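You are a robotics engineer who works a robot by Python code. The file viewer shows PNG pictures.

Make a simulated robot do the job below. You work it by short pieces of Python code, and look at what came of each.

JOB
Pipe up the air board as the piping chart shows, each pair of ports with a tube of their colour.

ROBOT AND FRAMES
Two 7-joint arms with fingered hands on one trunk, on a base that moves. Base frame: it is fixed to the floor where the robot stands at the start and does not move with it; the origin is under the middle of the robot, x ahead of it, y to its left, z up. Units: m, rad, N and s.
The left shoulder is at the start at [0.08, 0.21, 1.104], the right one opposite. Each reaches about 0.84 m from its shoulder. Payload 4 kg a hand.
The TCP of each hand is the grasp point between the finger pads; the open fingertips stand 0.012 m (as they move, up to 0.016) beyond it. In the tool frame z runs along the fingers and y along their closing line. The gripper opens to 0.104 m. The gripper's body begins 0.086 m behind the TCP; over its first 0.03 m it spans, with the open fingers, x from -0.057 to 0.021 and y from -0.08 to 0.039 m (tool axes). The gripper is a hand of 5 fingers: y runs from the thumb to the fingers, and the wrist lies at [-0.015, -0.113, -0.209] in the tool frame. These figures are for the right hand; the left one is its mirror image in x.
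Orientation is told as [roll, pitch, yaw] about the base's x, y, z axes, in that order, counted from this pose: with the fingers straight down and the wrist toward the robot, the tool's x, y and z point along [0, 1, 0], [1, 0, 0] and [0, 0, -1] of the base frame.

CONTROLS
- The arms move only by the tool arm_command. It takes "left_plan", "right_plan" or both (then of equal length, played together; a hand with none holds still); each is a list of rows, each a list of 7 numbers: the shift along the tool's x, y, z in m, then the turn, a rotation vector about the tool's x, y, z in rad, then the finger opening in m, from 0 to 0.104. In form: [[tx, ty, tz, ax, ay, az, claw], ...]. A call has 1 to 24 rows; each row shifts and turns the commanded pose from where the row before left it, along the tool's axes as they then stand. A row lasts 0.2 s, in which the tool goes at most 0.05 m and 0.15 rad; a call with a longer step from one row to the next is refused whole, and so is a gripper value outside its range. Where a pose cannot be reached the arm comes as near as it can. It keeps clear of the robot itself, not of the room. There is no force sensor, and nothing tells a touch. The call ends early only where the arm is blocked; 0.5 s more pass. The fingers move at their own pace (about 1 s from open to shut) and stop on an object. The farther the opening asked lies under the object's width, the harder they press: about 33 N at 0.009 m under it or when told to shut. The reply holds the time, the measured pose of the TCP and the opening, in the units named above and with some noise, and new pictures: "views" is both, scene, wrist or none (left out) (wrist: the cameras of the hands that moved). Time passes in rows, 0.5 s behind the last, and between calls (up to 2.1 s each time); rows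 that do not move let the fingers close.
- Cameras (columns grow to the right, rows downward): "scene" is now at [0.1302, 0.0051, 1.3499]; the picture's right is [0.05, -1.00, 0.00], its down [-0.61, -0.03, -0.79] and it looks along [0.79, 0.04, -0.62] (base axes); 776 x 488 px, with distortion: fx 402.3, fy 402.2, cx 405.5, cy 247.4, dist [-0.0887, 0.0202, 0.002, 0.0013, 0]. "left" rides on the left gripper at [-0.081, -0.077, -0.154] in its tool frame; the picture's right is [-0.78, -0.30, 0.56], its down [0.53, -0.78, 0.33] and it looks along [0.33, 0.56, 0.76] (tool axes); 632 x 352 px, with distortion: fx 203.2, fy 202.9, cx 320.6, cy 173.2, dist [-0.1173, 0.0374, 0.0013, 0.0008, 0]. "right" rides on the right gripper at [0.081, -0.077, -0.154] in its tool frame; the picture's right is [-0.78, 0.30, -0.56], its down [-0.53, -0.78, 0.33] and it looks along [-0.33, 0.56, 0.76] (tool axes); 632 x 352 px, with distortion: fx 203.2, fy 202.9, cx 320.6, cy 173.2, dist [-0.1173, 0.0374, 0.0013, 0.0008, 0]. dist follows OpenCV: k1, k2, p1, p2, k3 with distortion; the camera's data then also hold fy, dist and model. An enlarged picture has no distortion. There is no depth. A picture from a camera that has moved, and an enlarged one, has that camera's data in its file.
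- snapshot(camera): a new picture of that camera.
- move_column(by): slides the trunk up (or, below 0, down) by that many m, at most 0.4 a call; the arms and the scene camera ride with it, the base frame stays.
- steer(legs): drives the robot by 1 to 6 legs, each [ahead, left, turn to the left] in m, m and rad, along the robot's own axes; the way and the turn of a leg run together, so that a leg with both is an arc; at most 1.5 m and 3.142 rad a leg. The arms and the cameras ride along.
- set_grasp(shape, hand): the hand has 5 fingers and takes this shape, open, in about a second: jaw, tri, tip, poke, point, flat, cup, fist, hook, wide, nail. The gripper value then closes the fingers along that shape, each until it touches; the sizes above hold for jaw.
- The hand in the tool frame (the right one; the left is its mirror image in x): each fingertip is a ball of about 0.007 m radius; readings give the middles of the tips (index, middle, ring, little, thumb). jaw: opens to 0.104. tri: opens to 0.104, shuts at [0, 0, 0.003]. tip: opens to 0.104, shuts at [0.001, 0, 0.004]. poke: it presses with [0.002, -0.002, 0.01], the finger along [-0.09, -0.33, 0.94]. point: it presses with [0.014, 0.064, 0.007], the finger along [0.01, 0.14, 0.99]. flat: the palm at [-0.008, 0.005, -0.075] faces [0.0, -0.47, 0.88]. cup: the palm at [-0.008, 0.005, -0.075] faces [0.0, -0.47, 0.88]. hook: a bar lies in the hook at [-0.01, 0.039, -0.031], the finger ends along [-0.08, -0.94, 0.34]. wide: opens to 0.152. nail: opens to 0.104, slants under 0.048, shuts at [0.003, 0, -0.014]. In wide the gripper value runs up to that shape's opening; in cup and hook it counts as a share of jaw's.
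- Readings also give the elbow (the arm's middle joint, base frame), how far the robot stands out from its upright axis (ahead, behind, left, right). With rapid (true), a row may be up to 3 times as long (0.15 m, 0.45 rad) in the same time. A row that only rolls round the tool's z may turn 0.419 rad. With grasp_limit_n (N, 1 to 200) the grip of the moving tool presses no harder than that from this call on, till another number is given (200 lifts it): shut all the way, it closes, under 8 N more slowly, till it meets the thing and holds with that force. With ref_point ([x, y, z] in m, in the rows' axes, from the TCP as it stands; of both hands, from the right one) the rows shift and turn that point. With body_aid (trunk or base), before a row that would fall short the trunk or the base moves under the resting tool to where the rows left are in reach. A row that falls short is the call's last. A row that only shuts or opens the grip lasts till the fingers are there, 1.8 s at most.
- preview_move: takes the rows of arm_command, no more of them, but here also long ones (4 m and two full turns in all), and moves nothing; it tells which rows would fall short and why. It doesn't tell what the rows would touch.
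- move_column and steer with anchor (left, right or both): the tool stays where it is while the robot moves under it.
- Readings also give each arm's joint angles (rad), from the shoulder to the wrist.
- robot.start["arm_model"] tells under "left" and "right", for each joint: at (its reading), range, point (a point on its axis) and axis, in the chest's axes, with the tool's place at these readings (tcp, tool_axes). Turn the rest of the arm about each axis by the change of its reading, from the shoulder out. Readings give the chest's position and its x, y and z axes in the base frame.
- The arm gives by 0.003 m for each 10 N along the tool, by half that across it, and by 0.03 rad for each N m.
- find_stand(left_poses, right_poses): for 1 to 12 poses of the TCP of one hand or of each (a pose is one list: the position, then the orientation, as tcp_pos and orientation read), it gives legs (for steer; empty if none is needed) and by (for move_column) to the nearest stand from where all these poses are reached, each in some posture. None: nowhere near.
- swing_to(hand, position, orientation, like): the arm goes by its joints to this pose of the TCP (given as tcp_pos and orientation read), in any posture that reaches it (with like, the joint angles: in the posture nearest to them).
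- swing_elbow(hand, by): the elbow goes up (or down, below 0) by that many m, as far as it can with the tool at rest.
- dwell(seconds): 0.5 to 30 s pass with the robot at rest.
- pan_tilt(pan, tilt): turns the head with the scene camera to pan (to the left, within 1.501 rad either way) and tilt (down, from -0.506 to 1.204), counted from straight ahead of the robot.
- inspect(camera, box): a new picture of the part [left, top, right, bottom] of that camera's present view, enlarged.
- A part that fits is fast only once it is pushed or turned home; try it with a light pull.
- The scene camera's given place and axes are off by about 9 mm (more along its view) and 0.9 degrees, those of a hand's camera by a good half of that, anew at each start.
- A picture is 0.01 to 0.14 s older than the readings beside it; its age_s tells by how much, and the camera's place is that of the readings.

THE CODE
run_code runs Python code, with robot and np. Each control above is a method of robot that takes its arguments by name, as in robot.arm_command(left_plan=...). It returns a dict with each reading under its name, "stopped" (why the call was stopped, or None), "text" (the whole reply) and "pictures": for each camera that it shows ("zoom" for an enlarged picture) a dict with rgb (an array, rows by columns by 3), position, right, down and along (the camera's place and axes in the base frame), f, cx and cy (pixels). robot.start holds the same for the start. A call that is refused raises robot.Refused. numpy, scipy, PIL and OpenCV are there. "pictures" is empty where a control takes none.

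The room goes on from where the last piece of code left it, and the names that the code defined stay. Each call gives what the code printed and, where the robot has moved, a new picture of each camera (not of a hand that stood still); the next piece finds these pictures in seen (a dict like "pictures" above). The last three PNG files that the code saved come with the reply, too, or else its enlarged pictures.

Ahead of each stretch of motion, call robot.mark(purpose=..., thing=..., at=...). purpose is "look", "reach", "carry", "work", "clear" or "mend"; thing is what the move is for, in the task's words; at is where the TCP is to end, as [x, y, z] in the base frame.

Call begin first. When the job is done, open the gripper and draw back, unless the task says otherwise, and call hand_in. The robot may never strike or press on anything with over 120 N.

Request:
begin()

```text
The code runs in /workdir/runs/start0.
t: 0.0
left_tcp_pos: [0.5736, 0.2065, 0.9551]
left_orientation: [0.0, 0.001, 0.0]
left_gripper_width: 0.1035
left_shape: jaw
left_fingertips: [[-0.0063, 0.0578, 0.003], [0.011, 0.0588, 0.0044], [0.0282, 0.0595, -0.0002], [0.0435, 0.0566, -0.0194], [-0.0001, -0.0589, 0.0015]]
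left_joint angles: [0.042, 0.92, -0.019, 1.63, 0.031, -1.902, -0.005]
left_elbow: [0.3064, 0.2231, 0.9044]
right_tcp_pos: [0.4632, -0.1665, 0.9]
right_orientation: [0.0, 0.003, -0.001]
right_gripper_width: 0.1037
right_shape: jaw
right_fingertips: [[0.0063, 0.0574, 0.0029], [-0.0117, 0.0587, 0.0039], [-0.0279, 0.059, 0.0007], [-0.0425, 0.0569, -0.0191], [0.0002, -0.059, 0.0022]]
right_joint angles: [-0.105, 0.559, -0.002, 2.079, -0.07, -1.991, 0.058]
right_elbow: [0.2195, -0.1954, 0.8373]
trunk travel left (down, up): [-0.479, 0.361]
robot x, y, heading: [-0.0004, -0.0011, 0.001]
stands out: [0.65, 0.27, 0.277, 0.281]
chest position: [0.002, -0.0007, 1.1041]
chest axes: [[1.0, 0.0, -0.0027], [0.0, 1.0, -0.0001], [0.0027, 0.0001, 1.0]]
head pan, tilt: [0.051, 0.66]
at 0 s; pictures: scene, right, left
```

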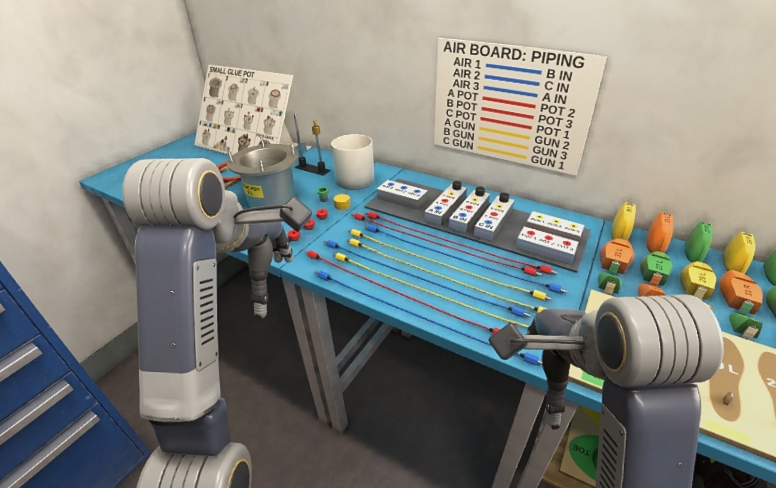

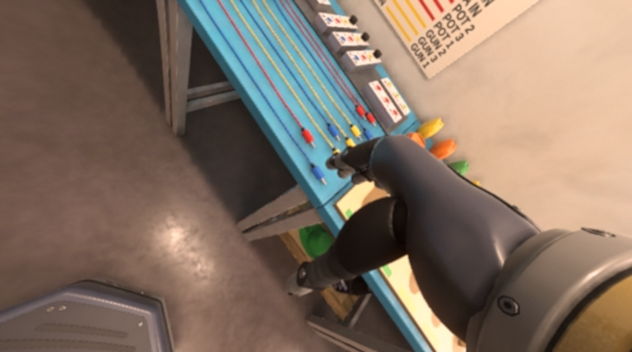

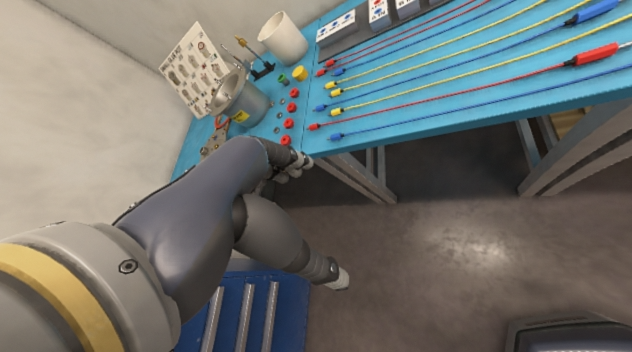

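```python
import pprint
print(robot.start.keys())
for k,v in robot.start['pictures'].items():
    print(k,{kk:vv for kk,vv in v.items() if kk!='rgb'})
pprint.pprint(robot.start['arm_model'])
r=robot.inspect(camera='scene',box=[425,25,615,185])
r=robot.inspect(camera='scene',box=[355,165,595,285])
r=robot.inspect(camera='scene',box=[290,190,590,380])
print(r['text'])
print([m for m in dir(robot) if not m.startswith('_')])
```

```text
dict_keys(['stopped', 'text', 't', 'left_tcp_pos', 'left_orientation', 'left_gripper_width', 'left_shape', 'left_fingertips', 'left_joint angles', 'left_elbow', 'right_tcp_pos', 'right_orientation', 'right_gripper_width', 'right_shape', 'right_fingertips', 'right_joint angles', 'right_elbow', 'trunk travel left (down, up)', 'robot x, y, heading', 'stands out', 'chest position', 'chest axes', 'head pan, tilt', 'pictures', 'arm_model'])
scene {'position': array([0.1302, 0.0051, 1.3499]), 'right': array([ 0.0504, -0.9987,  0.    ]), 'down': array([-0.6144, -0.031 , -0.7884]), 'along': array([ 0.7874,  0.0398, -0.6152]), 'f': 402.3, 'cx': 405.5, 'cy': 247.4, 'fy': 402.2, 'dist': array([-0.0887,  0.0202,  0.002 ,  0.0013,  0.    ]), 'model': 'radial', 'age_s': 0.098}
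right {'position': array([ 0.3888, -0.0842,  1.0544]), 'right': array([ 0.2972, -0.7758,  0.5567]), 'down': array([-0.7773, -0.5351, -0.3308]), 'along': array([ 0.5545, -0.3343, -0.7621]), 'f': 203.2, 'cx': 320.6, 'cy': 173.2, 'fy': 202.9, 'dist': array([-0.1173,  0.0374,  0.0013,  0.0008,  0.    ]), 'model': 'radial', 'age_s': 0.084}
left {'position': array([0.4988, 0.1248, 1.1086]), 'right': array([-0.2963, -0.777 , -0.5553]), 'down': array([-0.7766,  0.5345, -0.3333]), 'along': array([ 0.5558,  0.3325, -0.762 ]), 'f': 203.2, 'cx': 320.6, 'cy': 173.2, 'fy': 202.9, 'dist': array([-0.1173,  0.0374,  0.0013,  0.0008,  0.    ]), 'model': 'radial', 'age_s': 0.106}
{'left': {'at': [0.04241,
                 0.91944,
                 -0.01833,
                 1.62996,
                 0.03211,
                 -1.90154,
                 -0.00576],
          'axis': [[-0.0027, -0.0001, 1.0],
                   [0.0424, -0.9991, 0.0],
                   [-0.7963, -0.0338, 0.604],
                   [0.0314, -0.9994, -0.0146],
                   [-0.5561, -0.0053, -0.8311],
                   [0.0046, -1.0, 0.0033],
                   [-0.6055, -0.0002, 0.7959]],
          'point': [[0.0768, 0.2098, 0.0703],
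                    [0.077, 0.2099, 0.0003],
                    [0.1486, 0.2129, -0.054],
                    [0.3038, 0.2199, -0.1968],
                    [0.3405, 0.2197, -0.1059],
                    [0.454, 0.2208, 0.0637],
                    [0.4964, 0.2208, 0.0079]],
          'range': [[-1.8675, 1.8675],
                    [-1.15192, 2.16421],
                    [-2.56563, 2.56563],
                    [0.03491, 2.56563],
                    [-2.86234, 2.86234],
                    [-2.00713, 2.00713],
                    [-3.00197, 3.00197]],
          'slides': [False, False, False, False, False, False, False],
          'tcp': [0.5684, 0.2058, -0.1451],
          'tool_axes': [[0.0, 1.0, 0.0002],
                        [1.0, 0.0, 0.0046],
                        [0.0046, 0.0002, -1.0]]},
 'right': {'at': [-0.10455,
                  0.55816,
                  -0.00175,
                  2.07886,
                  -0.06912,
                  -1.99142,
                  0.0569],
           'axis': [[0.0027, 0.0001, -1.0],
                    [0.1044, -0.9945, 0.0002],
                    [0.5291, 0.0554, -0.8467],
                    [0.1059, -0.9944, 0.0011],
                    [0.4782, 0.0519, 0.8767],
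                    [0.0454, -0.9984, 0.0343],
                    [0.6054, 0.0002, -0.796]],
           'point': [[0.0768, -0.2102, 0.0703],
                     [0.077, -0.2101, 0.0003],
                     [0.1246, -0.2052, -0.0759],
                     [0.2189, -0.1953, -0.2644],
                     [0.2473, -0.1922, -0.1706],
                     [0.3449, -0.1816, 0.0083],
                     [0.3872, -0.1816, -0.0475]],
           'range': [[-1.8675, 1.8675],
                     [-1.15192, 2.16421],
                     [-2.56563, 2.56563],
                     [0.03491, 2.56563],
                     [-2.86234, 2.86234],
                     [-2.00713, 2.00713],
                     [-3.00197, 3.00197]],
           'slides': [False, False, False, False, False, False, False],
           'tcp': [0.4593, -0.1666, -0.2005],
           'tool_axes': [[-0.0001, 1.0, 0.0001],
                         [1.0, 0.0001, 0.0044],
                         [0.0044, 0.0001, -1.0]]}}
2.51 times; it has an f, cx and cy of its own
['Refused', 'start']
at 0 s; pictures: 002_zoom.png, 003_zoom.png, 004_zoom.png
```

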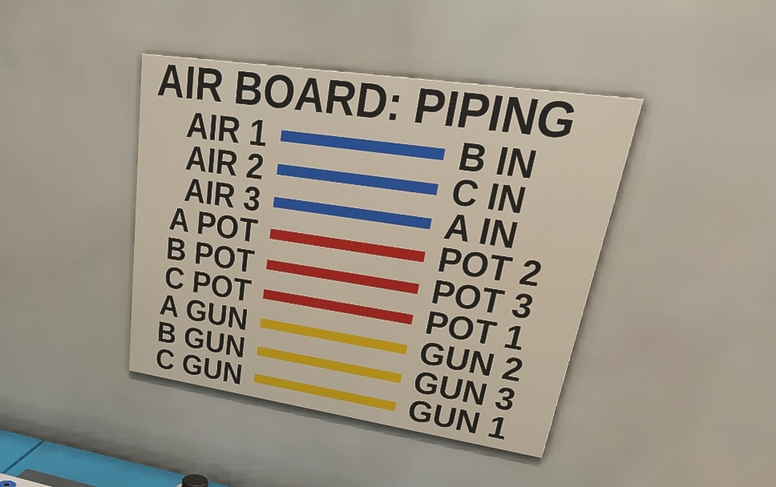

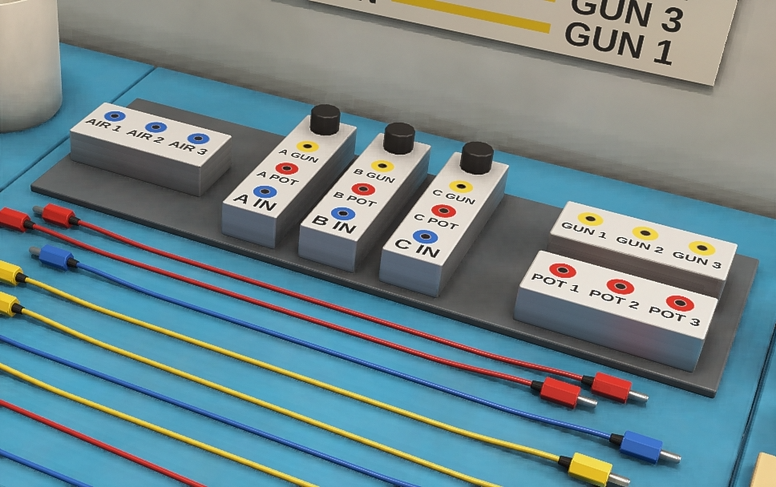

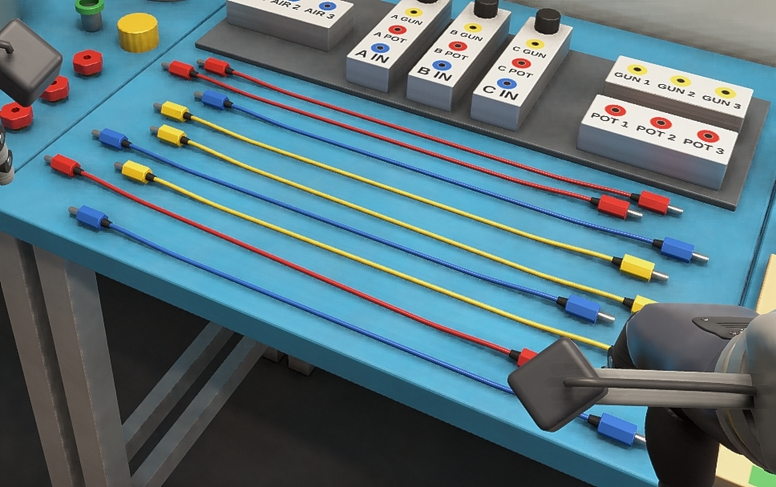

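```python
import cv2, pickle
from PIL import Image
Z={}
def zoom(name,cam,box):
    r=robot.inspect(camera=cam,box=box)
    p=r['pictures']['zoom']; Z[name]=p
    print(name,p['rgb'].shape,{k:(np.round(v,4) if k!='model' else v) for k,v in p.items() if k!='rgb'})
    return p
zoom('s_r','scene',[490,205,600,320])
zoom('s_l','scene',[295,170,435,290])
zoom('s_m','scene',[415,170,525,245])
```

```text
s_r (487, 776, 3) {'position': array([0.1302, 0.0051, 1.3499]), 'right': array([ 0.0504, -0.9987,  0.    ]), 'down': array([-0.6144, -0.031 , -0.7884]), 'along': array([ 0.7874,  0.0398, -0.6152]), 'f': np.float64(1669.6), 'cx': np.float64(-199.9), 'cy': np.float64(180.5), 'age_s': np.float64(0.098)}
s_l (487, 776, 3) {'position': array([0.1302, 0.0051, 1.3499]), 'right': array([ 0.0504, -0.9987,  0.    ]), 'down': array([-0.6144, -0.031 , -0.7884]), 'along': array([ 0.7874,  0.0398, -0.6152]), 'f': np.float64(1617.0), 'cx': np.float64(553.1), 'cy': np.float64(315.0), 'age_s': np.float64(0.098)}
s_m (487, 776, 3) {'position': array([0.1302, 0.0051, 1.3499]), 'right': array([ 0.0504, -0.9987,  0.    ]), 'down': array([-0.6144, -0.031 , -0.7884]), 'along': array([ 0.7874,  0.0398, -0.6152]), 'f': np.float64(2581.2), 'cx': np.float64(-30.2), 'cy': np.float64(502.9), 'age_s': np.float64(0.098)}
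at 0 s; pictures: 005_zoom.png, 006_zoom.png, 007_zoom.png
```

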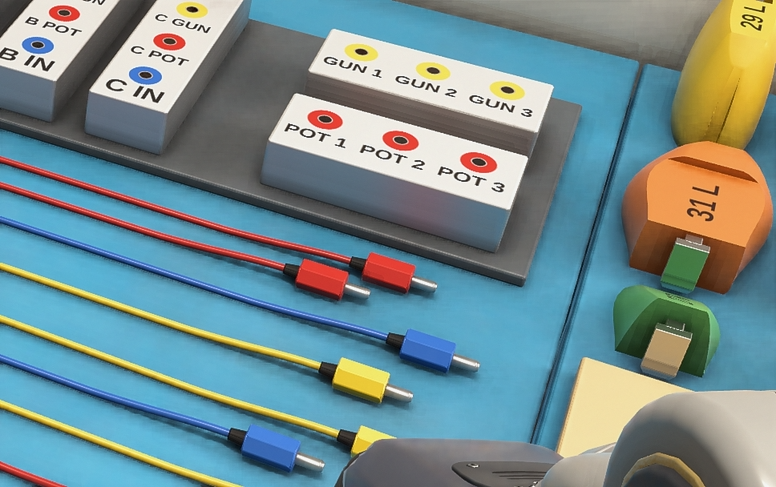

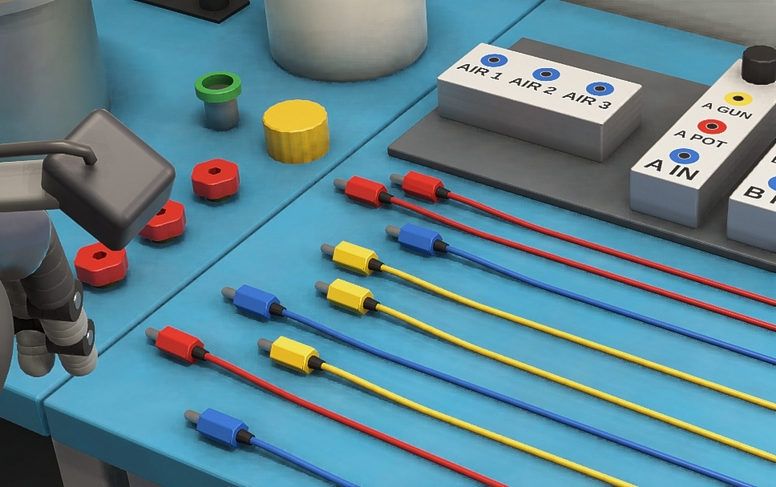

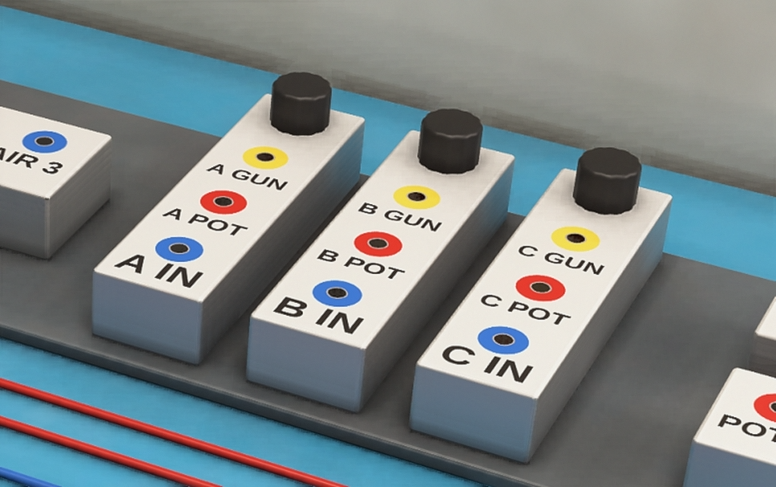

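```python
zoom('r_1','right',[285,0,425,130])
zoom('r_2','right',[280,90,400,200])
zoom('l_1','left',[290,0,450,150])
```

```text
r_1 (351, 632, 3) {'position': array([ 0.3888, -0.0842,  1.0544]), 'right': array([ 0.2972, -0.7758,  0.5567]), 'down': array([-0.7773, -0.5351, -0.3308]), 'along': array([ 0.5545, -0.3343, -0.7621]), 'f': np.float64(485.7), 'cx': np.float64(225.6), 'cy': np.float64(455.5), 'age_s': np.float64(0.084)}
r_2 (351, 632, 3) {'position': array([ 0.3888, -0.0842,  1.0544]), 'right': array([ 0.2972, -0.7758,  0.5567]), 'down': array([-0.7773, -0.5351, -0.3308]), 'along': array([ 0.5545, -0.3343, -0.7621]), 'f': np.float64(626.3), 'cx': np.float64(253.3), 'cy': np.float64(266.7), 'age_s': np.float64(0.084)}
l_1 (351, 632, 3) {'position': array([0.4988, 0.1248, 1.1086]), 'right': array([-0.2963, -0.777 , -0.5553]), 'down': array([-0.7766,  0.5345, -0.3333]), 'along': array([ 0.5558,  0.3325, -0.762 ]), 'f': np.float64(424.4), 'cx': np.float64(202.1), 'cy': np.float64(399.8), 'age_s': np.float64(0.106)}
at 0 s; pictures: 008_zoom.png, 009_zoom.png, 010_zoom.png
```

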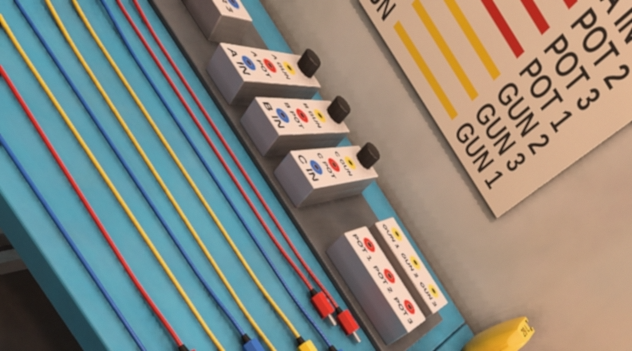

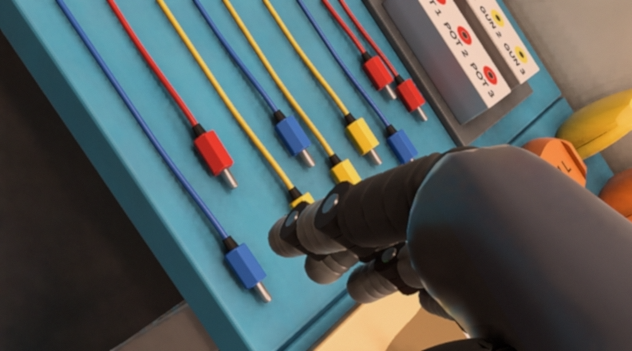

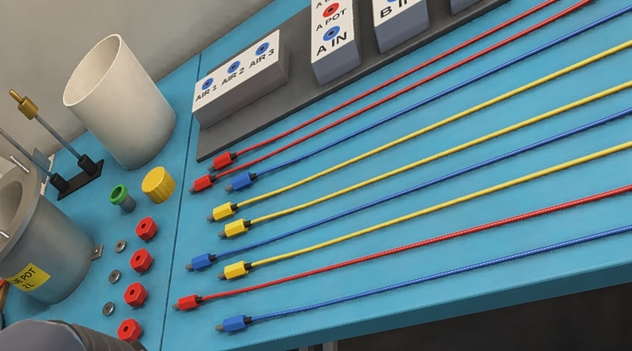

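```python
def ray(p,uv):
    u,v=uv
    if 'dist' in p and p['dist'] is not None and np.any(p['dist']):
        K=np.array([[p['f'],0,p['cx']],[0,p.get('fy',p['f']),p['cy']],[0,0,1.]])
        x,y=cv2.undistortPointsIter(np.array([[[u,v]]],float),K,np.array(p['dist'],float),None,None,(3,50,1e-9))[0,0]
    else:
        x=(u-p['cx'])/p['f']; y=(v-p['cy'])/p['f']
    d=x*p['right']+y*p['down']+p['along']
    return np.array(p['position'],float),d/np.linalg.norm(d)
def proj(p,X):
    X=np.atleast_2d(X)-p['position']
    x=X@p['right']/(X@p['along']); y=X@p['down']/(X@p['along'])
    if 'dist' in p and p['dist'] is not None:
        k1,k2,p1,p2,k3=p['dist']; r2=x*x+y*y; s=1+k1*r2+k2*r2*r2+k3*r2**3
        x,y=x*s+2*p1*x*y+p2*(r2+2*x*x), y*s+p1*(r2+2*y*y)+2*p2*x*y
    return np.squeeze(np.stack([x*p['f']+p['cx'],y*p.get('fy',p['f'])+p['cy']],-1))
def tri(obs):
    A=np.zeros((3,3));b=np.zeros(3);R=[]
    for p,uv in obs:
        o,d=ray(p,uv);M=np.eye(3)-np.outer(d,d);A+=M;b+=M@o;R.append((o,M))
    X=np.linalg.solve(A,b)
    return X,[round(float(np.linalg.norm(M@(X-o))),4) for o,M in R]
def onz(p,uv,z):
    o,d=ray(p,uv);return o+d*(z-o[2])/d[2]
np.set_printoptions(precision=4,suppress=True,linewidth=160)
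S=Z
print('AIN',tri([(S['s_m'],(179,248)),(S['r_1'],(250,63)),(S['l_1'],(331,34))]))
print('AIR1',tri([(S['s_l'],(494,60)),(S['l_1'],(208,84))]))
print('AIR3',tri([(S['s_l'],(599,89)),(S['l_1'],(262,49))]))
print('CIN',tri([(S['s_m'],(504,339)),(S['r_1'],(316,167))]))
print('CGUN',tri([(S['s_m'],(576,238)),(S['r_1'],(351,163))]))
print('POT1',tri([(S['s_r'],(325,119)),(S['r_1'],(369,244))]))
print('POT3',tri([(S['s_r'],(478,162)),(S['r_1'],(409,307))]))
print('GUN3',tri([(S['s_r'],(507,90)),(S['r_1'],(433,294))]))
print('tip red1 R',tri([(S['s_r'],(436,287)),(S['r_2'],(425,121))]))
print('tip blue5 R',tri([(S['s_r'],(324,467)),(S['r_2'],(311,166))]))
print('blue9 L',tri([(S['s_l'],(219,427)),(S['l_1'],(234,324))]))
print('red1 L',tri([(S['s_l'],(422,185)),(S['l_1'],(223,160))]))
print('board corner L',tri([(S['s_l'],(388,150)),(S['l_1'],(197,160))]))
print('board corner R',tri([(S['s_r'],(523,280)),(S['r_2'],(467,145))]))
```

```text
AIN (array([ 1.0146, -0.0431,  0.8066]), [0.0151, 0.0107, 0.0085])
AIR1 (array([1.0038, 0.088 , 0.8697]), [0.0058, 0.0058])
AIR3 (array([1.0135, 0.0238, 0.8487]), [0.0081, 0.0081])
CIN (array([ 0.893 , -0.1526,  0.8358]), [0.0074, 0.0074])
CGUN (array([ 0.9593, -0.1868,  0.8364]), [0.0076, 0.0076])
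POT1 (array([ 0.8363, -0.2316,  0.8479]), [0.0031, 0.0031])
POT3 (array([ 0.8071, -0.2985,  0.846 ]), [0.0001, 0.0001])
GUN3 (array([ 0.8804, -0.3369,  0.8386]), [0.0021, 0.0021])
tip red1 R (array([ 0.7265, -0.26  ,  0.8336]), [0.001, 0.001])
tip blue5 R (array([ 0.5436, -0.1572,  0.9079]), [0.0029, 0.0029])
blue9 L (array([0.8687, 0.2365, 0.6871]), [0.0142, 0.0142])
red1 L (array([0.8885, 0.1191, 0.8586]), [0.0097, 0.0097])
board corner L (array([0.8855, 0.1372, 0.8805]), [0.008, 0.008])
board corner R (array([ 0.736 , -0.3008,  0.8335]), [0.0033, 0.0033])
at 0 s; pictures: none, as the robot has not moved
```

```python
from scipy.optimize import least_squares
from scipy.spatial.transform import Rotation as Rot
def corr(p,e):
    # e: 3 shift + 3 rotation in camera's own axes
    R=np.stack([p['right'],p['down'],p['along']],1)
    U,_,Vt=np.linalg.svd(R);R=U@Vt
    R2=R@Rot.from_rotvec(e[3:]).as_matrix()
    q=dict(p);q['position']=p['position']+R@e[:3];q['right'],q['down'],q['along']=R2.T
    return q
obs0=[
('AIN','s_m',(179,248)),('AIN','r_1',(250,63)),('AIN','l_1',(331,34)),
('APOT','s_m',(223,202)),('APOT','r_1',(270,66)),('APOT','l_1',(330,10)),
('AGUN','s_m',(265,157)),('AGUN','r_1',(290,68)),
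('BIN','s_m',(337,293)),('BIN','r_1',(283,116)),
('BPOT','s_m',(378,243)),('BPOT','r_1',(303,116)),
('BGUN','s_m',(416,197)),('BGUN','r_1',(321,116)),
('CIN','s_m',(504,339)),('CIN','r_1',(316,167)),
('CPOT','s_m',(540,288)),('CPOT','r_1',(334,165)),
('CGUN','s_m',(576,238)),('CGUN','r_1',(351,163)),
('AIR1','s_l',(494,60)),('AIR1','l_1',(208,84)),
('AIR2','s_l',(546,74)),('AIR2','l_1',(234,67)),
('AIR3','s_l',(599,89)),('AIR3','l_1',(262,49)),
('POT1','s_r',(325,119)),('POT1','r_1',(369,244)),
('POT2','s_r',(400,140)),('POT2','r_1',(389,275)),
('POT3','s_r',(478,162)),('POT3','r_1',(409,307)),
('GUN1','s_r',(360,52)),('GUN1','r_1',(396,234)),
('GUN2','s_r',(433,71)),('GUN2','r_1',(415,263)),
('GUN3','s_r',(507,90)),('GUN3','r_1',(433,294)),
('pR1','s_r',(389,273)),('pR1','r_2',(410,95)),
('pR2','s_r',(322,279)),('pR2','r_2',(377,73)),
('pR4','s_r',(360,380)),('pR4','r_2',(362,136)),
('pR6','s_r',(269,449)),('pR6','r_2',(292,135)),
('pL1','s_l',(422,185)),('pL1','l_1',(223,160)),
('pL2','s_l',(366,191)),('pL2','l_1',(203,183)),
('pL3','s_l',(419,238)),('pL3','l_1',(241,181)),
('pL4','s_l',(354,257)),('pL4','l_1',(224,211)),
('pL5','s_l',(350,296)),('pL5','l_1',(235,229)),
('pL6','s_l',(256,302)),('pL6','l_1',(201,262)),
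('pL7','s_l',(293,356)),('pL7','l_1',(235,270)),
('pL8','s_l',(180,344)),('pL8','l_1',(187,303)),
('pL9','s_l',(219,427)),('pL9','l_1',(234,324)),
]
names=sorted(set(o[0] for o in obs0))
X0=np.array([onz(Z[[o for o in obs0 if o[0]==n][0][1]],[o for o in obs0 if o[0]==n][0][2],0.8 if n[0]=='p' else .835) for n in names])
def res(x):
    E={'s':x[0:6],'r':x[6:12],'l':x[12:18]};zp,zq=x[18:20];X=x[20:].reshape(-1,3)
    C={k:corr(Z[k],E[k[0]]) for k in Z}
    r=[]
    for n,k,uv in obs0: r+=list((proj(C[k],X[names.index(n)])-uv)/(1.5 if n[0]=='p' else 0.8))
    for k,s in (('s',1),('r',.6),('l',.6)):
        r+=list(E[k][:3]/(0.005*s))+list(E[k][3:]/(0.009*s))
    for n,P in zip(names,X): r.append((P[2]-(zq if n[0]=='p' else zp))/0.0005)
    return np.array(r)
sol=least_squares(res,np.r_[np.zeros(18),.835,.8,X0.ravel()])
print(sol.cost,sol.x[:18].reshape(3,6),sol.x[18:20])
P0=dict(zip(names,sol.x[20:].reshape(-1,3)))
for n in names: print(n,P0[n])
d=P0['POT3']-P0['POT1'];print(np.degrees(np.arctan2(d[1],d[0]))+90)
d=P0['CIN']-P0['AIN'];print(np.degrees(np.arctan2(d[1],d[0]))+90)
d=P0['BGUN']-P0['BIN'];print(np.degrees(np.arctan2(d[1],d[0])))
```

```text
17.110708708832366 [[ 0.0013 -0.0086  0.0033  0.014   0.0131  0.0085]
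 [-0.0001  0.0025  0.0009  0.0005 -0.0006 -0.0002]
 [-0.0009  0.0021 -0.0001 -0.0024 -0.002  -0.0025]] [0.7898 0.7595]
AGUN [ 1.1394 -0.0915  0.7898]
AIN [ 1.0616 -0.0515  0.7898]
AIR1 [1.1889 0.0833 0.7898]
AIR2 [1.1694 0.0445 0.7898]
AIR3 [1.1492 0.0062 0.7898]
APOT [ 1.1001 -0.0714  0.7898]
BGUN [ 1.1072 -0.1545  0.7898]
BIN [ 1.0292 -0.1145  0.7898]
BPOT [ 1.0687 -0.1347  0.7898]
CGUN [ 1.0758 -0.218   0.7899]
CIN [ 0.9977 -0.1778  0.7898]
CPOT [ 1.036  -0.1974  0.7898]
GUN1 [ 1.0282 -0.3148  0.7898]
GUN2 [ 1.0082 -0.3547  0.7898]
GUN3 [ 0.9882 -0.394   0.7897]
POT1 [ 0.9542 -0.2772  0.7899]
POT2 [ 0.9345 -0.3161  0.7899]
POT3 [ 0.9143 -0.3552  0.7898]
pL1 [1.0661 0.1251 0.7595]
pL2 [1.0572 0.1626 0.7595]
pL3 [1.0026 0.1209 0.7595]
pL4 [0.9792 0.1598 0.7596]
pL5 [0.9375 0.1574 0.7595]
pL6 [0.9294 0.2142 0.7595]
pL7 [0.8778 0.1826 0.7595]
pL8 [0.8862 0.252  0.7595]
pL9 [0.8125 0.2132 0.7595]
pR1 [ 0.8506 -0.2958  0.7595]
pR2 [ 0.8436 -0.2577  0.7595]
pR4 [ 0.7649 -0.2605  0.7595]
pR6 [ 0.715  -0.2051  0.7595]
-27.07037207616814
-26.82021914022917
-27.133160710223194
at 0 s; pictures: none, as the robot has not moved
```

```python
E0={'s':sol.x[0:6],'r':sol.x[6:12],'l':sol.x[12:18]}
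ang=np.radians(-27.0)
Rt=Rot.from_euler('z',ang).as_matrix()
sc=corr(robot.start['pictures']['scene'],E0['s'])
for uv in [(300,283),(400,328),(480,365),(545,393),(600,219),(380,162),(583,310),(284,275)]:
    print(uv,Rt.T@onz(sc,uv,0.752))
for uv in [(330,432),(346,428),(500,487)]:
    print('floor',uv,Rt.T@onz(sc,uv,0.0))
for n in names: print(n,Rt.T@P0[n])
AM=robot.start['arm_model']
def fk(h,q,full=False):
    m=AM[h];R=np.eye(3);t=np.zeros(3);pts=[];axs=[]
    for a,p,q0,qi in zip(m['axis'],m['point'],m['at'],q):
        a=np.array(a);a=a/np.linalg.norm(a);p=np.array(p)
        pts.append(R@p+t);axs.append(R@a)
        Ri=Rot.from_rotvec(a*(qi-q0)).as_matrix()
        t=t+R@(p-Ri@p);R=R@Ri
    T=np.array(m['tool_axes']).T
    out=(R@np.array(m['tcp'])+t,R@T)
    return out+(np.array(pts),np.array(axs)) if full else out
R0=np.array([[0,1,0],[1,0,0],[0,0,-1.]]).T
def ori2R(o): return Rot.from_euler('xyz',o).as_matrix()@R0
def R2ori(R): return Rot.from_matrix(R@R0.T).as_euler('xyz')
def ik(h,p,R,q0,w=0.02):
    m=AM[h];lo,hi=np.array(m['range']).T
    def f(q):
        pp,RR=fk(h,q)
        return np.r_[(pp-p)*10,Rot.from_matrix(RR@R.T).as_rotvec()*2,w*(q-q0)]
    s=least_squares(f,np.clip(q0,lo+.03,hi-.03),bounds=(lo+.02,hi-.02))
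    return s.x,np.linalg.norm(s.fun[:3])/10,np.linalg.norm(s.fun[3:6])/2
```

```text
(300, 283) [0.5873 0.5935 0.752 ]
(400, 328) [0.5822 0.3336 0.752 ]
(480, 365) [0.5755 0.1641 0.752 ]
(545, 393) [0.5738 0.0453 0.752 ]
(600, 219) [1.1975 0.0398 0.752 ]
(380, 162) [1.2032 0.7666 0.752 ]
(583, 310) [0.8082 0.0226 0.752 ]
(284, 275) [0.5901 0.644  0.752 ]
floor (330, 432) [0.6167 0.6433 0.    ]
floor (346, 428) [0.6571 0.603  0.    ]
floor (500, 487) [0.7287 0.0585 0.    ]
AGUN [1.0568 0.4357 0.7898]
AIN [0.9693 0.4361 0.7898]
AIR1 [1.0215 0.614  0.7898]
AIR2 [1.0218 0.5706 0.7898]
AIR3 [1.0212 0.5272 0.7898]
APOT [1.0126 0.4358 0.7898]
BGUN [1.0567 0.365  0.7898]
BIN [0.969  0.3652 0.7898]
BPOT [1.0134 0.3652 0.7898]
CGUN [1.0575 0.2941 0.7899]
CIN [0.9697 0.2946 0.7898]
CPOT [1.0127 0.2945 0.7898]
GUN1 [1.059  0.1863 0.7898]
GUN2 [1.0593 0.1417 0.7898]
GUN3 [1.0594 0.0975 0.7897]
POT1 [0.9761 0.1862 0.7899]
POT2 [0.9762 0.1426 0.7899]
POT3 [0.976  0.0986 0.7898]
pL1 [0.8931 0.5955 0.7595]
pL2 [0.8682 0.6248 0.7595]
pL3 [0.8384 0.5629 0.7595]
pL4 [0.7999 0.587  0.7596]
pL5 [0.7639 0.5659 0.7595]
pL6 [0.7309 0.6128 0.7595]
pL7 [0.6992 0.5612 0.7595]
pL8 [0.6752 0.6268 0.7595]
pL9 [0.6271 0.5588 0.7595]
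pR1 [0.8922 0.1226 0.7595]
pR2 [0.8687 0.1534 0.7595]
pR4 [0.7998 0.1151 0.7595]
pR6 [0.7301 0.1419 0.7595]
at 0 s; pictures: none, as the robot has not moved
```

```python
for uv in [(150,470),(100,420),(140,487)]:
    print('cab floor',uv,Rt.T@onz(sc,uv,0.0))
lc=robot.start['pictures']['left']
for uv in [(310,290),(305,350),(220,272)]:
    print('cab L',Rt.T@onz(lc,uv,0.0))
def Rpick(h,th,yaw=0.):
    s=-1 if h=='right' else 1
    return Rot.from_euler('z',yaw).as_matrix()@Rot.from_euler('x',s*th).as_matrix()@R0
def Rins(h,th,yaw):
    s=-1 if h=='right' else 1
    # yaw>0: fingers turn from pointing inward toward pointing ahead
    return Rot.from_euler('z',s*yaw).as_matrix()@Rot.from_euler('x',s*(th-np.pi/2)).as_matrix()@R0
th=np.radians(48)
for us in (0.2,0.26):
  for cz in (1.104,1.2):
    print('stand',us,cz)
    h='right';q=np.array(AM[h]['at'])
    for nm,P,R in [('p9',(0.627,-.25,.76),Rpick(h,th)),('p1',(0.89,-.23,.76),Rpick(h,th)),
                   ('GUN3 y0',(1.06,-.25,.8),Rins(h,th,0)),('GUN3 y45',(1.06,-.25,.8),Rins(h,th,.78)),('GUN3 y90',(1.06,-.25,.8),Rins(h,th,1.57)),
                   ('AIN y0',(.97,.085,.8),Rins(h,th,0)),('AIN y45',(.97,.085,.8),Rins(h,th,.78)),('AIN y90',(.97,.085,.8),Rins(h,th,1.57))]:
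        q,e1,e2=ik(h,np.array(P)-[us,0,cz],R,q)
        pts=fk(h,q,True)[2]
        print(nm,np.round(q,2),round(e1,4),round(e2,3),'elbow',pts[3]+[0,0,cz],'wrist',pts[5]+[0,0,cz])
```

```text
cab floor (150, 470) [0.1986 1.0829 0.    ]
cab floor (100, 420) [0.2106 1.4109 0.    ]
cab floor (140, 487) [0.1467 1.063  0.    ]
cab L [0.128  1.1326 0.    ]
cab L [-0.1942  1.1286  0.    ]
cab L [0.0751 2.1383 0.    ]
stand 0.2 1.104
p9 [-0.27 -0.01 -0.15  1.87 -0.92 -1.43  0.04] 0.0 0.0 elbow [ 0.0568 -0.219   0.8044] wrist [ 0.3136 -0.1045  0.9112]
p1 [-0.21  0.86 -0.1   0.7  -0.87 -1.13  0.21] 0.0001 0.0 elbow [ 0.2879 -0.1676  0.8942] wrist [ 0.5764 -0.0845  0.9112]
GUN3 y0 [ 0.21  1.3   0.84  0.05  0.13 -0.69 -0.43] 0.0618 0.27 elbow [ 0.359  -0.2561  1.0106] wrist [ 0.6407 -0.3448  0.9538]
GUN3 y45 [ 0.09  1.27  0.47  0.05 -0.36 -0.35  0.85] 0.0176 0.041 elbow [ 0.3584 -0.2273  0.9997] wrist [ 0.6506 -0.2712  0.9437]
GUN3 y90 [-0.09  1.27 -0.04  0.05 -0.92 -0.79  2.37] 0.037 0.129 elbow [ 0.3573 -0.1867  0.9979] wrist [ 0.6523 -0.1599  0.946 ]
AIN y0 [-0.27  1.28  0.73  0.05  0.03 -0.54  0.02] 0.0123 0.045 elbow [ 0.3462 -0.1208  1.0045] wrist [ 0.6357 -0.0649  0.9455]
AIN y45 [-0.5   1.21  0.13  0.18 -0.84 -0.66  1.92] 0.0001 0.001 elbow [ 0.3162 -0.0772  0.9797] wrist [0.583  0.0573 0.9456]
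AIN y90 [-0.61  1.29  0.01  0.05 -0.97 -1.11  2.67] 0.049 0.235 elbow [ 0.3081 -0.0472  1.002 ] wrist [0.5512 0.1232 0.9545]
stand 0.2 1.2
p9 [-0.3  -0.07 -0.11  1.6  -0.99 -1.23  0.32] 0.0 0.0 elbow [ 0.0381 -0.2247  0.9025] wrist [ 0.3136 -0.1045  0.9112]
p1 [-0.23  0.93 -0.13  0.25 -1.03 -0.93  0.58] 0.0001 0.001 elbow [ 0.3013 -0.1608  1.0062] wrist [ 0.5763 -0.0846  0.9112]
GUN3 y0 [ 0.19  1.16  0.93  0.05  0.14 -0.56 -0.57] 0.0842 0.319 elbow [ 0.3464 -0.2463  1.0716] wrist [ 0.6186 -0.3293  0.9745]
GUN3 y45 [ 0.08  1.12  0.56  0.05 -0.51 -0.18  0.92] 0.0482 0.069 elbow [ 0.3406 -0.2208  1.0561] wrist [ 0.6209 -0.263   0.9557]
GUN3 y90 [-0.07  1.13  0.04  0.05 -1.08 -0.65  2.51] 0.0632 0.175 elbow [ 0.3399 -0.1909  1.0555] wrist [ 0.6252 -0.1722  0.9626]
AIN y0 [-0.3   1.13  0.89  0.05  0.06 -0.37 -0.18] 0.037 0.105 elbow [ 0.3271 -0.1173  1.0616] wrist [ 0.6032 -0.0621  0.9559]
AIN y45 [-0.5   1.14  1.53  0.05  0.62  0.43 -0.88] 0.0241 0.045 elbow [ 0.3057 -0.0612  1.074 ] wrist [0.5613 0.0381 0.9506]
AIN y90 [-0.62  1.18  1.54  0.05  0.62  0.93 -0.36] 0.069 0.292 elbow [ 0.2902 -0.032   1.0854] wrist [0.5358 0.1    0.9728]
stand 0.26 1.104
p9 [-0.4  -0.2  -0.12  2.03 -0.98 -1.48  0.13] 0.0 0.0 elbow [ 0.0052 -0.2436  0.8142] wrist [ 0.2536 -0.1045  0.9112]
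p1 [-0.25  0.63 -0.04  1.07 -0.88 -1.23  0.1 ] 0.0 0.0 elbow [ 0.2345 -0.1702  0.8513] wrist [ 0.5165 -0.0845  0.9112]
GUN3 y0 [ 0.26  1.29  0.88  0.05  0.1  -0.85 -0.47] 0.0292 0.145 elbow [ 0.3566 -0.2686  1.0103] wrist [ 0.633  -0.3712  0.9513]
GUN3 y45 [-0.12  1.1   0.96  0.58 -0.4  -0.61  0.45] 0.0 0.0 elbow [ 0.336  -0.1616  0.9595] wrist [ 0.613  -0.2777  0.9455]
GUN3 y90 [-0.14  1.26  0.25  0.09 -1.19 -0.95  2.36] 0.0002 0.001 elbow [ 0.3531 -0.1665  0.9936] wrist [ 0.6485 -0.1367  0.9456]
AIN y0 [-0.38  1.    0.38  0.6   0.3  -0.81  0.18] 0.0 0.001 elbow [ 0.2999 -0.1124  0.9278] wrist [ 0.5965 -0.066   0.9456]
AIN y45 [-0.61  0.9   0.18  0.75 -0.71 -0.87  1.72] 0.0 0.0 elbow [ 0.2584 -0.0791  0.9035] wrist [0.5231 0.0574 0.9456]
AIN y90 [-0.69  1.28 -0.01  0.05 -0.93 -1.28  2.72] 0.0243 0.129 elbow [ 0.2954 -0.0313  1.0008] wrist [0.5245 0.1574 0.952 ]
stand 0.26 1.2
p9 [-0.44 -0.26 -0.07  1.75 -1.02 -1.3   0.42] 0.0 0.0 elbow [-0.0081 -0.2526  0.915 ] wrist [ 0.2536 -0.1044  0.9112]
p1 [-0.26  0.62 -0.03  0.77 -1.   -1.05  0.38] 0.0 0.0 elbow [ 0.2299 -0.1695  0.9446] wrist [ 0.5164 -0.0845  0.9112]
GUN3 y0 [ 0.24  1.15  0.98  0.05  0.1  -0.69 -0.62] 0.0481 0.211 elbow [ 0.3431 -0.2578  1.0685] wrist [ 0.6089 -0.3537  0.9658]
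GUN3 y45 [ 0.08  1.09  0.8   0.11 -0.39 -0.25  0.55] 0.0002 0.001 elbow [ 0.3374 -0.2175  1.05  ] wrist [ 0.6128 -0.2778  0.9455]
GUN3 y90 [-0.11  1.11  0.1   0.05 -1.16 -0.77  2.55] 0.0212 0.072 elbow [ 0.336  -0.1795  1.0507] wrist [ 0.6188 -0.1517  0.9523]
AIN y0 [-0.32  1.08  0.85  0.13  0.15 -0.5  -0.23] 0.0001 0.001 elbow [ 0.318  -0.1132  1.0488] wrist [ 0.5965 -0.066   0.9458]
AIN y45 [-0.76  1.16  1.85  0.41  0.47  0.34 -0.94] 0.0001 0.0 elbow [ 0.2645 -0.0047  1.0861] wrist [0.5229 0.0574 0.9453]
AIN y90 [-0.7   1.17  1.77  0.05  0.4   1.07 -0.3 ] 0.0413 0.198 elbow [ 0.2771 -0.0159  1.088 ] wrist [0.5085 0.1324 0.9658]
at 0 s; pictures: none, as the robot has not moved
```

```python
start_pics={k:v for k,v in robot.start['pictures'].items()}
tgt=Rt@np.array([0.30,0.35,0]);t=ang-0.001
V=np.array([[np.sin(t)/t,-(1-np.cos(t))/t],[(1-np.cos(t))/t,np.sin(t)/t]])
al=np.linalg.solve(V,tgt[:2]-[-0.0004,-0.0011]);print(tgt,al)
robot.mark(purpose='reach',thing='tubes in front of the air board',at=list(map(float,tgt+Rt@np.array([0.4632,-0.1665,0.9]))))
r=robot.steer(legs=[[float(al[0]),float(al[1]),float(t)]])
print(r['text']);last=r
```

```text
[0.4262 0.1757 0.    ] [0.3769 0.2742]
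t: 3.2
left_tcp_pos: [1.0344, 0.1022, 0.9546]
left_orientation: [0.0, 0.003, -0.467]
left_gripper_width: 0.1035
left_shape: jaw
left_fingertips: [[-0.0063, 0.0578, 0.003], [0.011, 0.0588, 0.0044], [0.0282, 0.0595, -0.0002], [0.0435, 0.0566, -0.0194], [-0.0001, -0.0589, 0.0015]]
left_joint angles: [0.042, 0.922, -0.017, 1.628, 0.033, -1.902, -0.005]
left_elbow: [0.8022, 0.2346, 0.9054]
right_tcp_pos: [0.7691, -0.1806, 0.9011]
right_orientation: [0.001, 0.004, -0.468]
right_gripper_width: 0.1037
right_shape: jaw
right_fingertips: [[0.0063, 0.0574, 0.0029], [-0.0117, 0.0587, 0.0039], [-0.0279, 0.059, 0.0007], [-0.0425, 0.0569, -0.0191], [0.0002, -0.059, 0.0022]]
right_joint angles: [-0.105, 0.56, -0.002, 2.077, -0.07, -1.993, 0.058]
right_elbow: [0.5396, -0.0967, 0.8389]
trunk travel left (down, up): [-0.479, 0.361]
robot x, y, heading: [0.426, 0.1772, -0.468]
stands out: [0.65, 0.27, 0.278, 0.281]
chest position: [0.4326, 0.1759, 1.1026]
chest axes: [[0.8923, -0.4515, -0.0032], [0.4515, 0.8923, -0.0003], [0.003, -0.0012, 1.0]]
head pan, tilt: [0.051, 0.66]
at 3 s; pictures: scene, right, left
```

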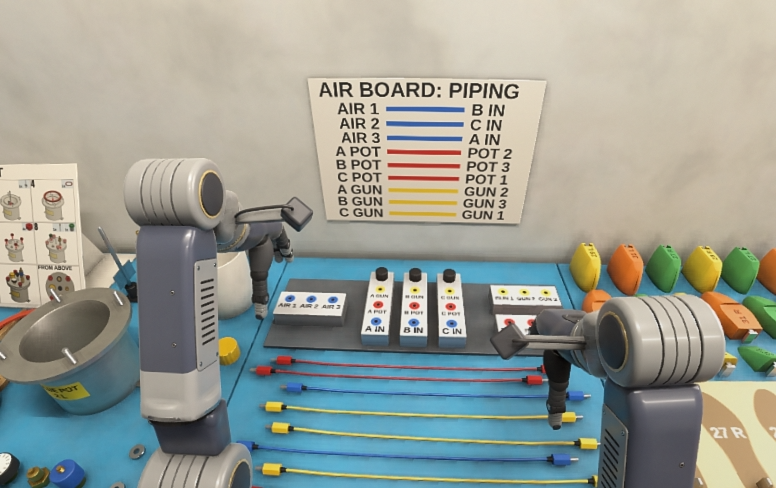

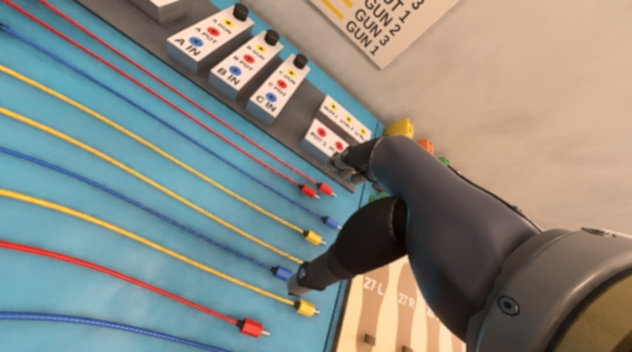

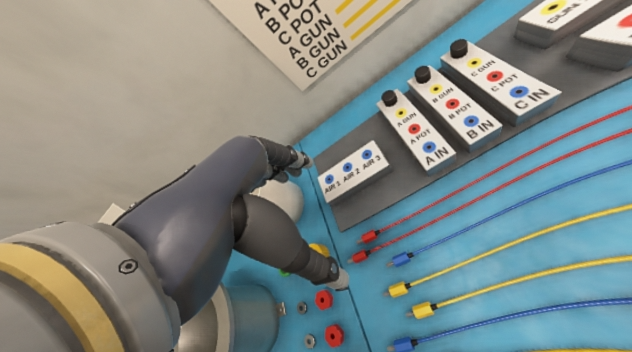

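```python
for i in range(3):
    r=robot.snapshot(camera='left');p=r['pictures']['left'];print(r['text'][:200],p['position'],p['along'],p['right'])
for i in range(3):
    r=robot.snapshot(camera='scene');p=r['pictures']['scene'];print(p['position'],p['along'],p['right'])
zoom('s2_a','scene',[262,265,392,346])
zoom('s2_b','scene',[352,262,482,343])
zoom('s2_c','scene',[440,265,570,346])
```

```text
taken [0.9313 0.0637 1.1096] [ 0.645   0.0468 -0.7627] [-0.6172 -0.5565 -0.5561]
taken [0.9313 0.0637 1.1096] [ 0.645   0.0468 -0.7627] [-0.6172 -0.5565 -0.5561]
taken [0.9313 0.0637 1.1096] [ 0.645   0.0468 -0.7627] [-0.6172 -0.5565 -0.5561]
[0.5484 0.123  1.3499] [ 0.7202 -0.32   -0.6155] [-0.4059 -0.9139  0.0001]
[0.5484 0.123  1.3499] [ 0.7202 -0.32   -0.6155] [-0.4059 -0.9139  0.0001]
[0.5484 0.123  1.3499] [ 0.7202 -0.32   -0.6155] [-0.4059 -0.9139  0.0001]
s2_a (487, 776, 3) {'position': array([0.5484, 0.123 , 1.3499]), 'right': array([-0.4059, -0.9139,  0.0001]), 'down': array([-0.5626,  0.2497, -0.7881]), 'along': array([ 0.7202, -0.32  , -0.6155]), 'f': np.float64(2357.0), 'cx': np.float64(855.1), 'cy': np.float64(-101.3), 'age_s': np.float64(0.109)}
s2_b (487, 776, 3) {'position': array([0.5484, 0.123 , 1.3499]), 'right': array([-0.4059, -0.9139,  0.0001]), 'down': array([-0.5626,  0.2497, -0.7881]), 'along': array([ 0.7202, -0.32  , -0.6155]), 'f': np.float64(2385.6), 'cx': np.float64(319.4), 'cy': np.float64(-85.0), 'age_s': np.float64(0.109)}
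s2_c (487, 776, 3) {'position': array([0.5484, 0.123 , 1.3499]), 'right': array([-0.4059, -0.9139,  0.0001]), 'down': array([-0.5626,  0.2497, -0.7881]), 'along': array([ 0.7202, -0.32  , -0.6155]), 'f': np.float64(2350.4), 'cx': np.float64(-201.6), 'cy': np.float64(-100.5), 'age_s': np.float64(0.109)}
at 3 s; pictures: 019_zoom.png, 020_zoom.png, 021_zoom.png
```

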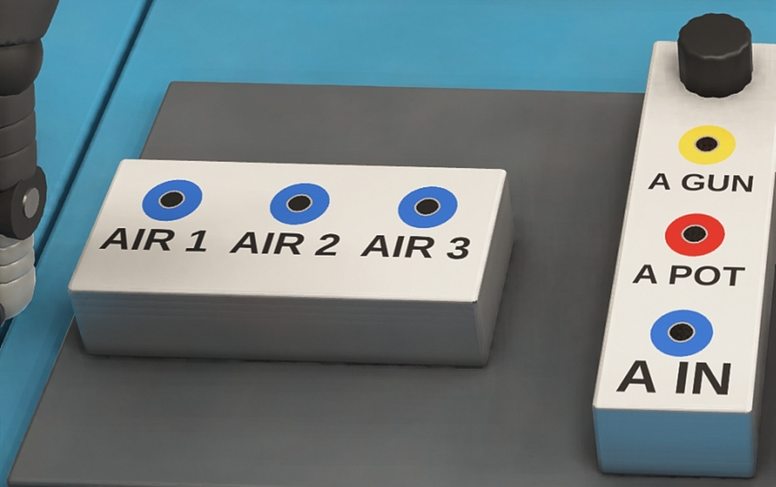

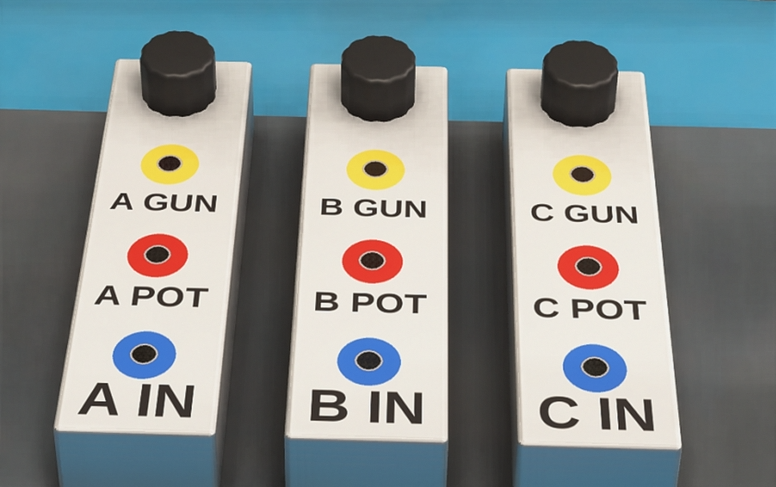

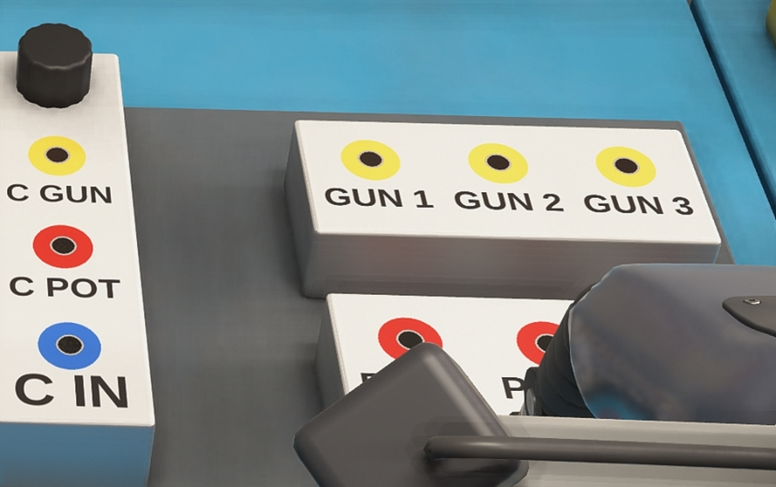

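```python
zoom('l2_a','left',[300,135,410,200])
zoom('l2_b','left',[380,80,510,170])
zoom('l2_c','left',[420,40,560,125])
```

```text
l2_a (351, 632, 3) {'position': array([0.9313, 0.0637, 1.1096]), 'right': array([-0.6172, -0.5565, -0.5561]), 'down': array([-0.4505,  0.8295, -0.3301]), 'along': array([ 0.645 ,  0.0468, -0.7627]), 'f': np.float64(1068.2), 'cx': np.float64(129.2), 'cy': np.float64(206.7), 'age_s': np.float64(0.083)}
l2_b (351, 632, 3) {'position': array([0.9313, 0.0637, 1.1096]), 'right': array([-0.6172, -0.5565, -0.5561]), 'down': array([-0.4505,  0.8295, -0.3301]), 'along': array([ 0.645 ,  0.0468, -0.7627]), 'f': np.float64(716.7), 'cx': np.float64(-156.1), 'cy': np.float64(362.7), 'age_s': np.float64(0.083)}
l2_c (351, 632, 3) {'position': array([0.9313, 0.0637, 1.1096]), 'right': array([-0.6172, -0.5565, -0.5561]), 'down': array([-0.4505,  0.8295, -0.3301]), 'along': array([ 0.645 ,  0.0468, -0.7627]), 'f': np.float64(735.0), 'cx': np.float64(-344.7), 'cy': np.float64(532.1), 'age_s': np.float64(0.083)}
at 3 s; pictures: 022_zoom.png, 023_zoom.png, 024_zoom.png
```

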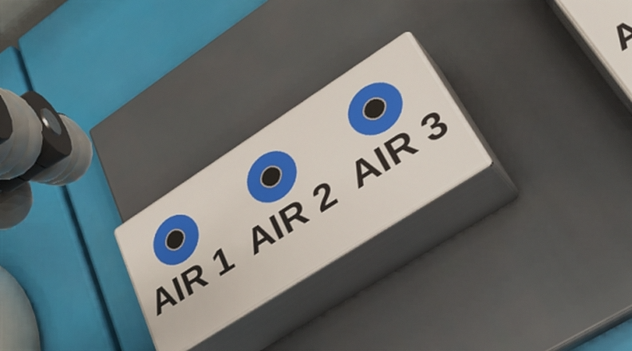

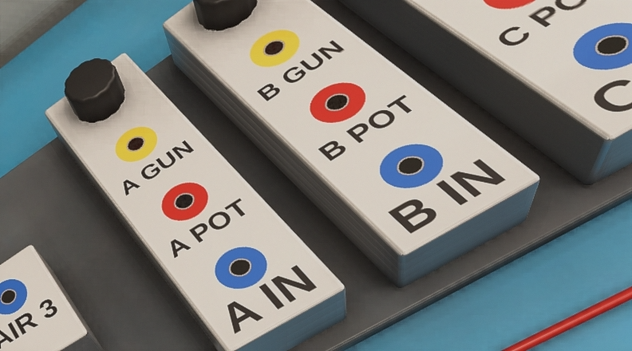

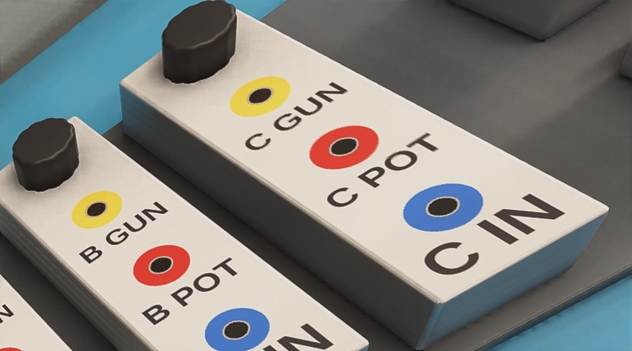

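```python
zoom('r2_a','right',[170,10,320,115])
zoom('r2_b','right',[280,90,390,155])
zoom('r2_c','right',[215,275,335,345])
```

```text
r2_a (351, 632, 3) {'position': array([ 0.7378, -0.0728,  1.0556]), 'right': array([-0.0847, -0.8269,  0.556 ]), 'down': array([-0.9353, -0.1264, -0.3305]), 'along': array([ 0.3436, -0.548 , -0.7626]), 'f': np.float64(584.0), 'cx': np.float64(556.3), 'cy': np.float64(520.3), 'age_s': np.float64(0.094)}
r2_b (351, 632, 3) {'position': array([ 0.7378, -0.0728,  1.0556]), 'right': array([-0.0847, -0.8269,  0.556 ]), 'down': array([-0.9353, -0.1264, -0.3305]), 'along': array([ 0.3436, -0.548 , -0.7626]), 'f': np.float64(1049.7), 'cx': np.float64(238.3), 'cy': np.float64(445.3), 'age_s': np.float64(0.094)}
r2_c (351, 632, 3) {'position': array([ 0.7378, -0.0728,  1.0556]), 'right': array([-0.0847, -0.8269,  0.556 ]), 'down': array([-0.9353, -0.1264, -0.3305]), 'along': array([ 0.3436, -0.548 , -0.7626]), 'f': np.float64(860.3), 'cx': np.float64(528.1), 'cy': np.float64(-443.5), 'age_s': np.float64(0.094)}
at 3 s; pictures: 025_zoom.png, 026_zoom.png, 027_zoom.png
```

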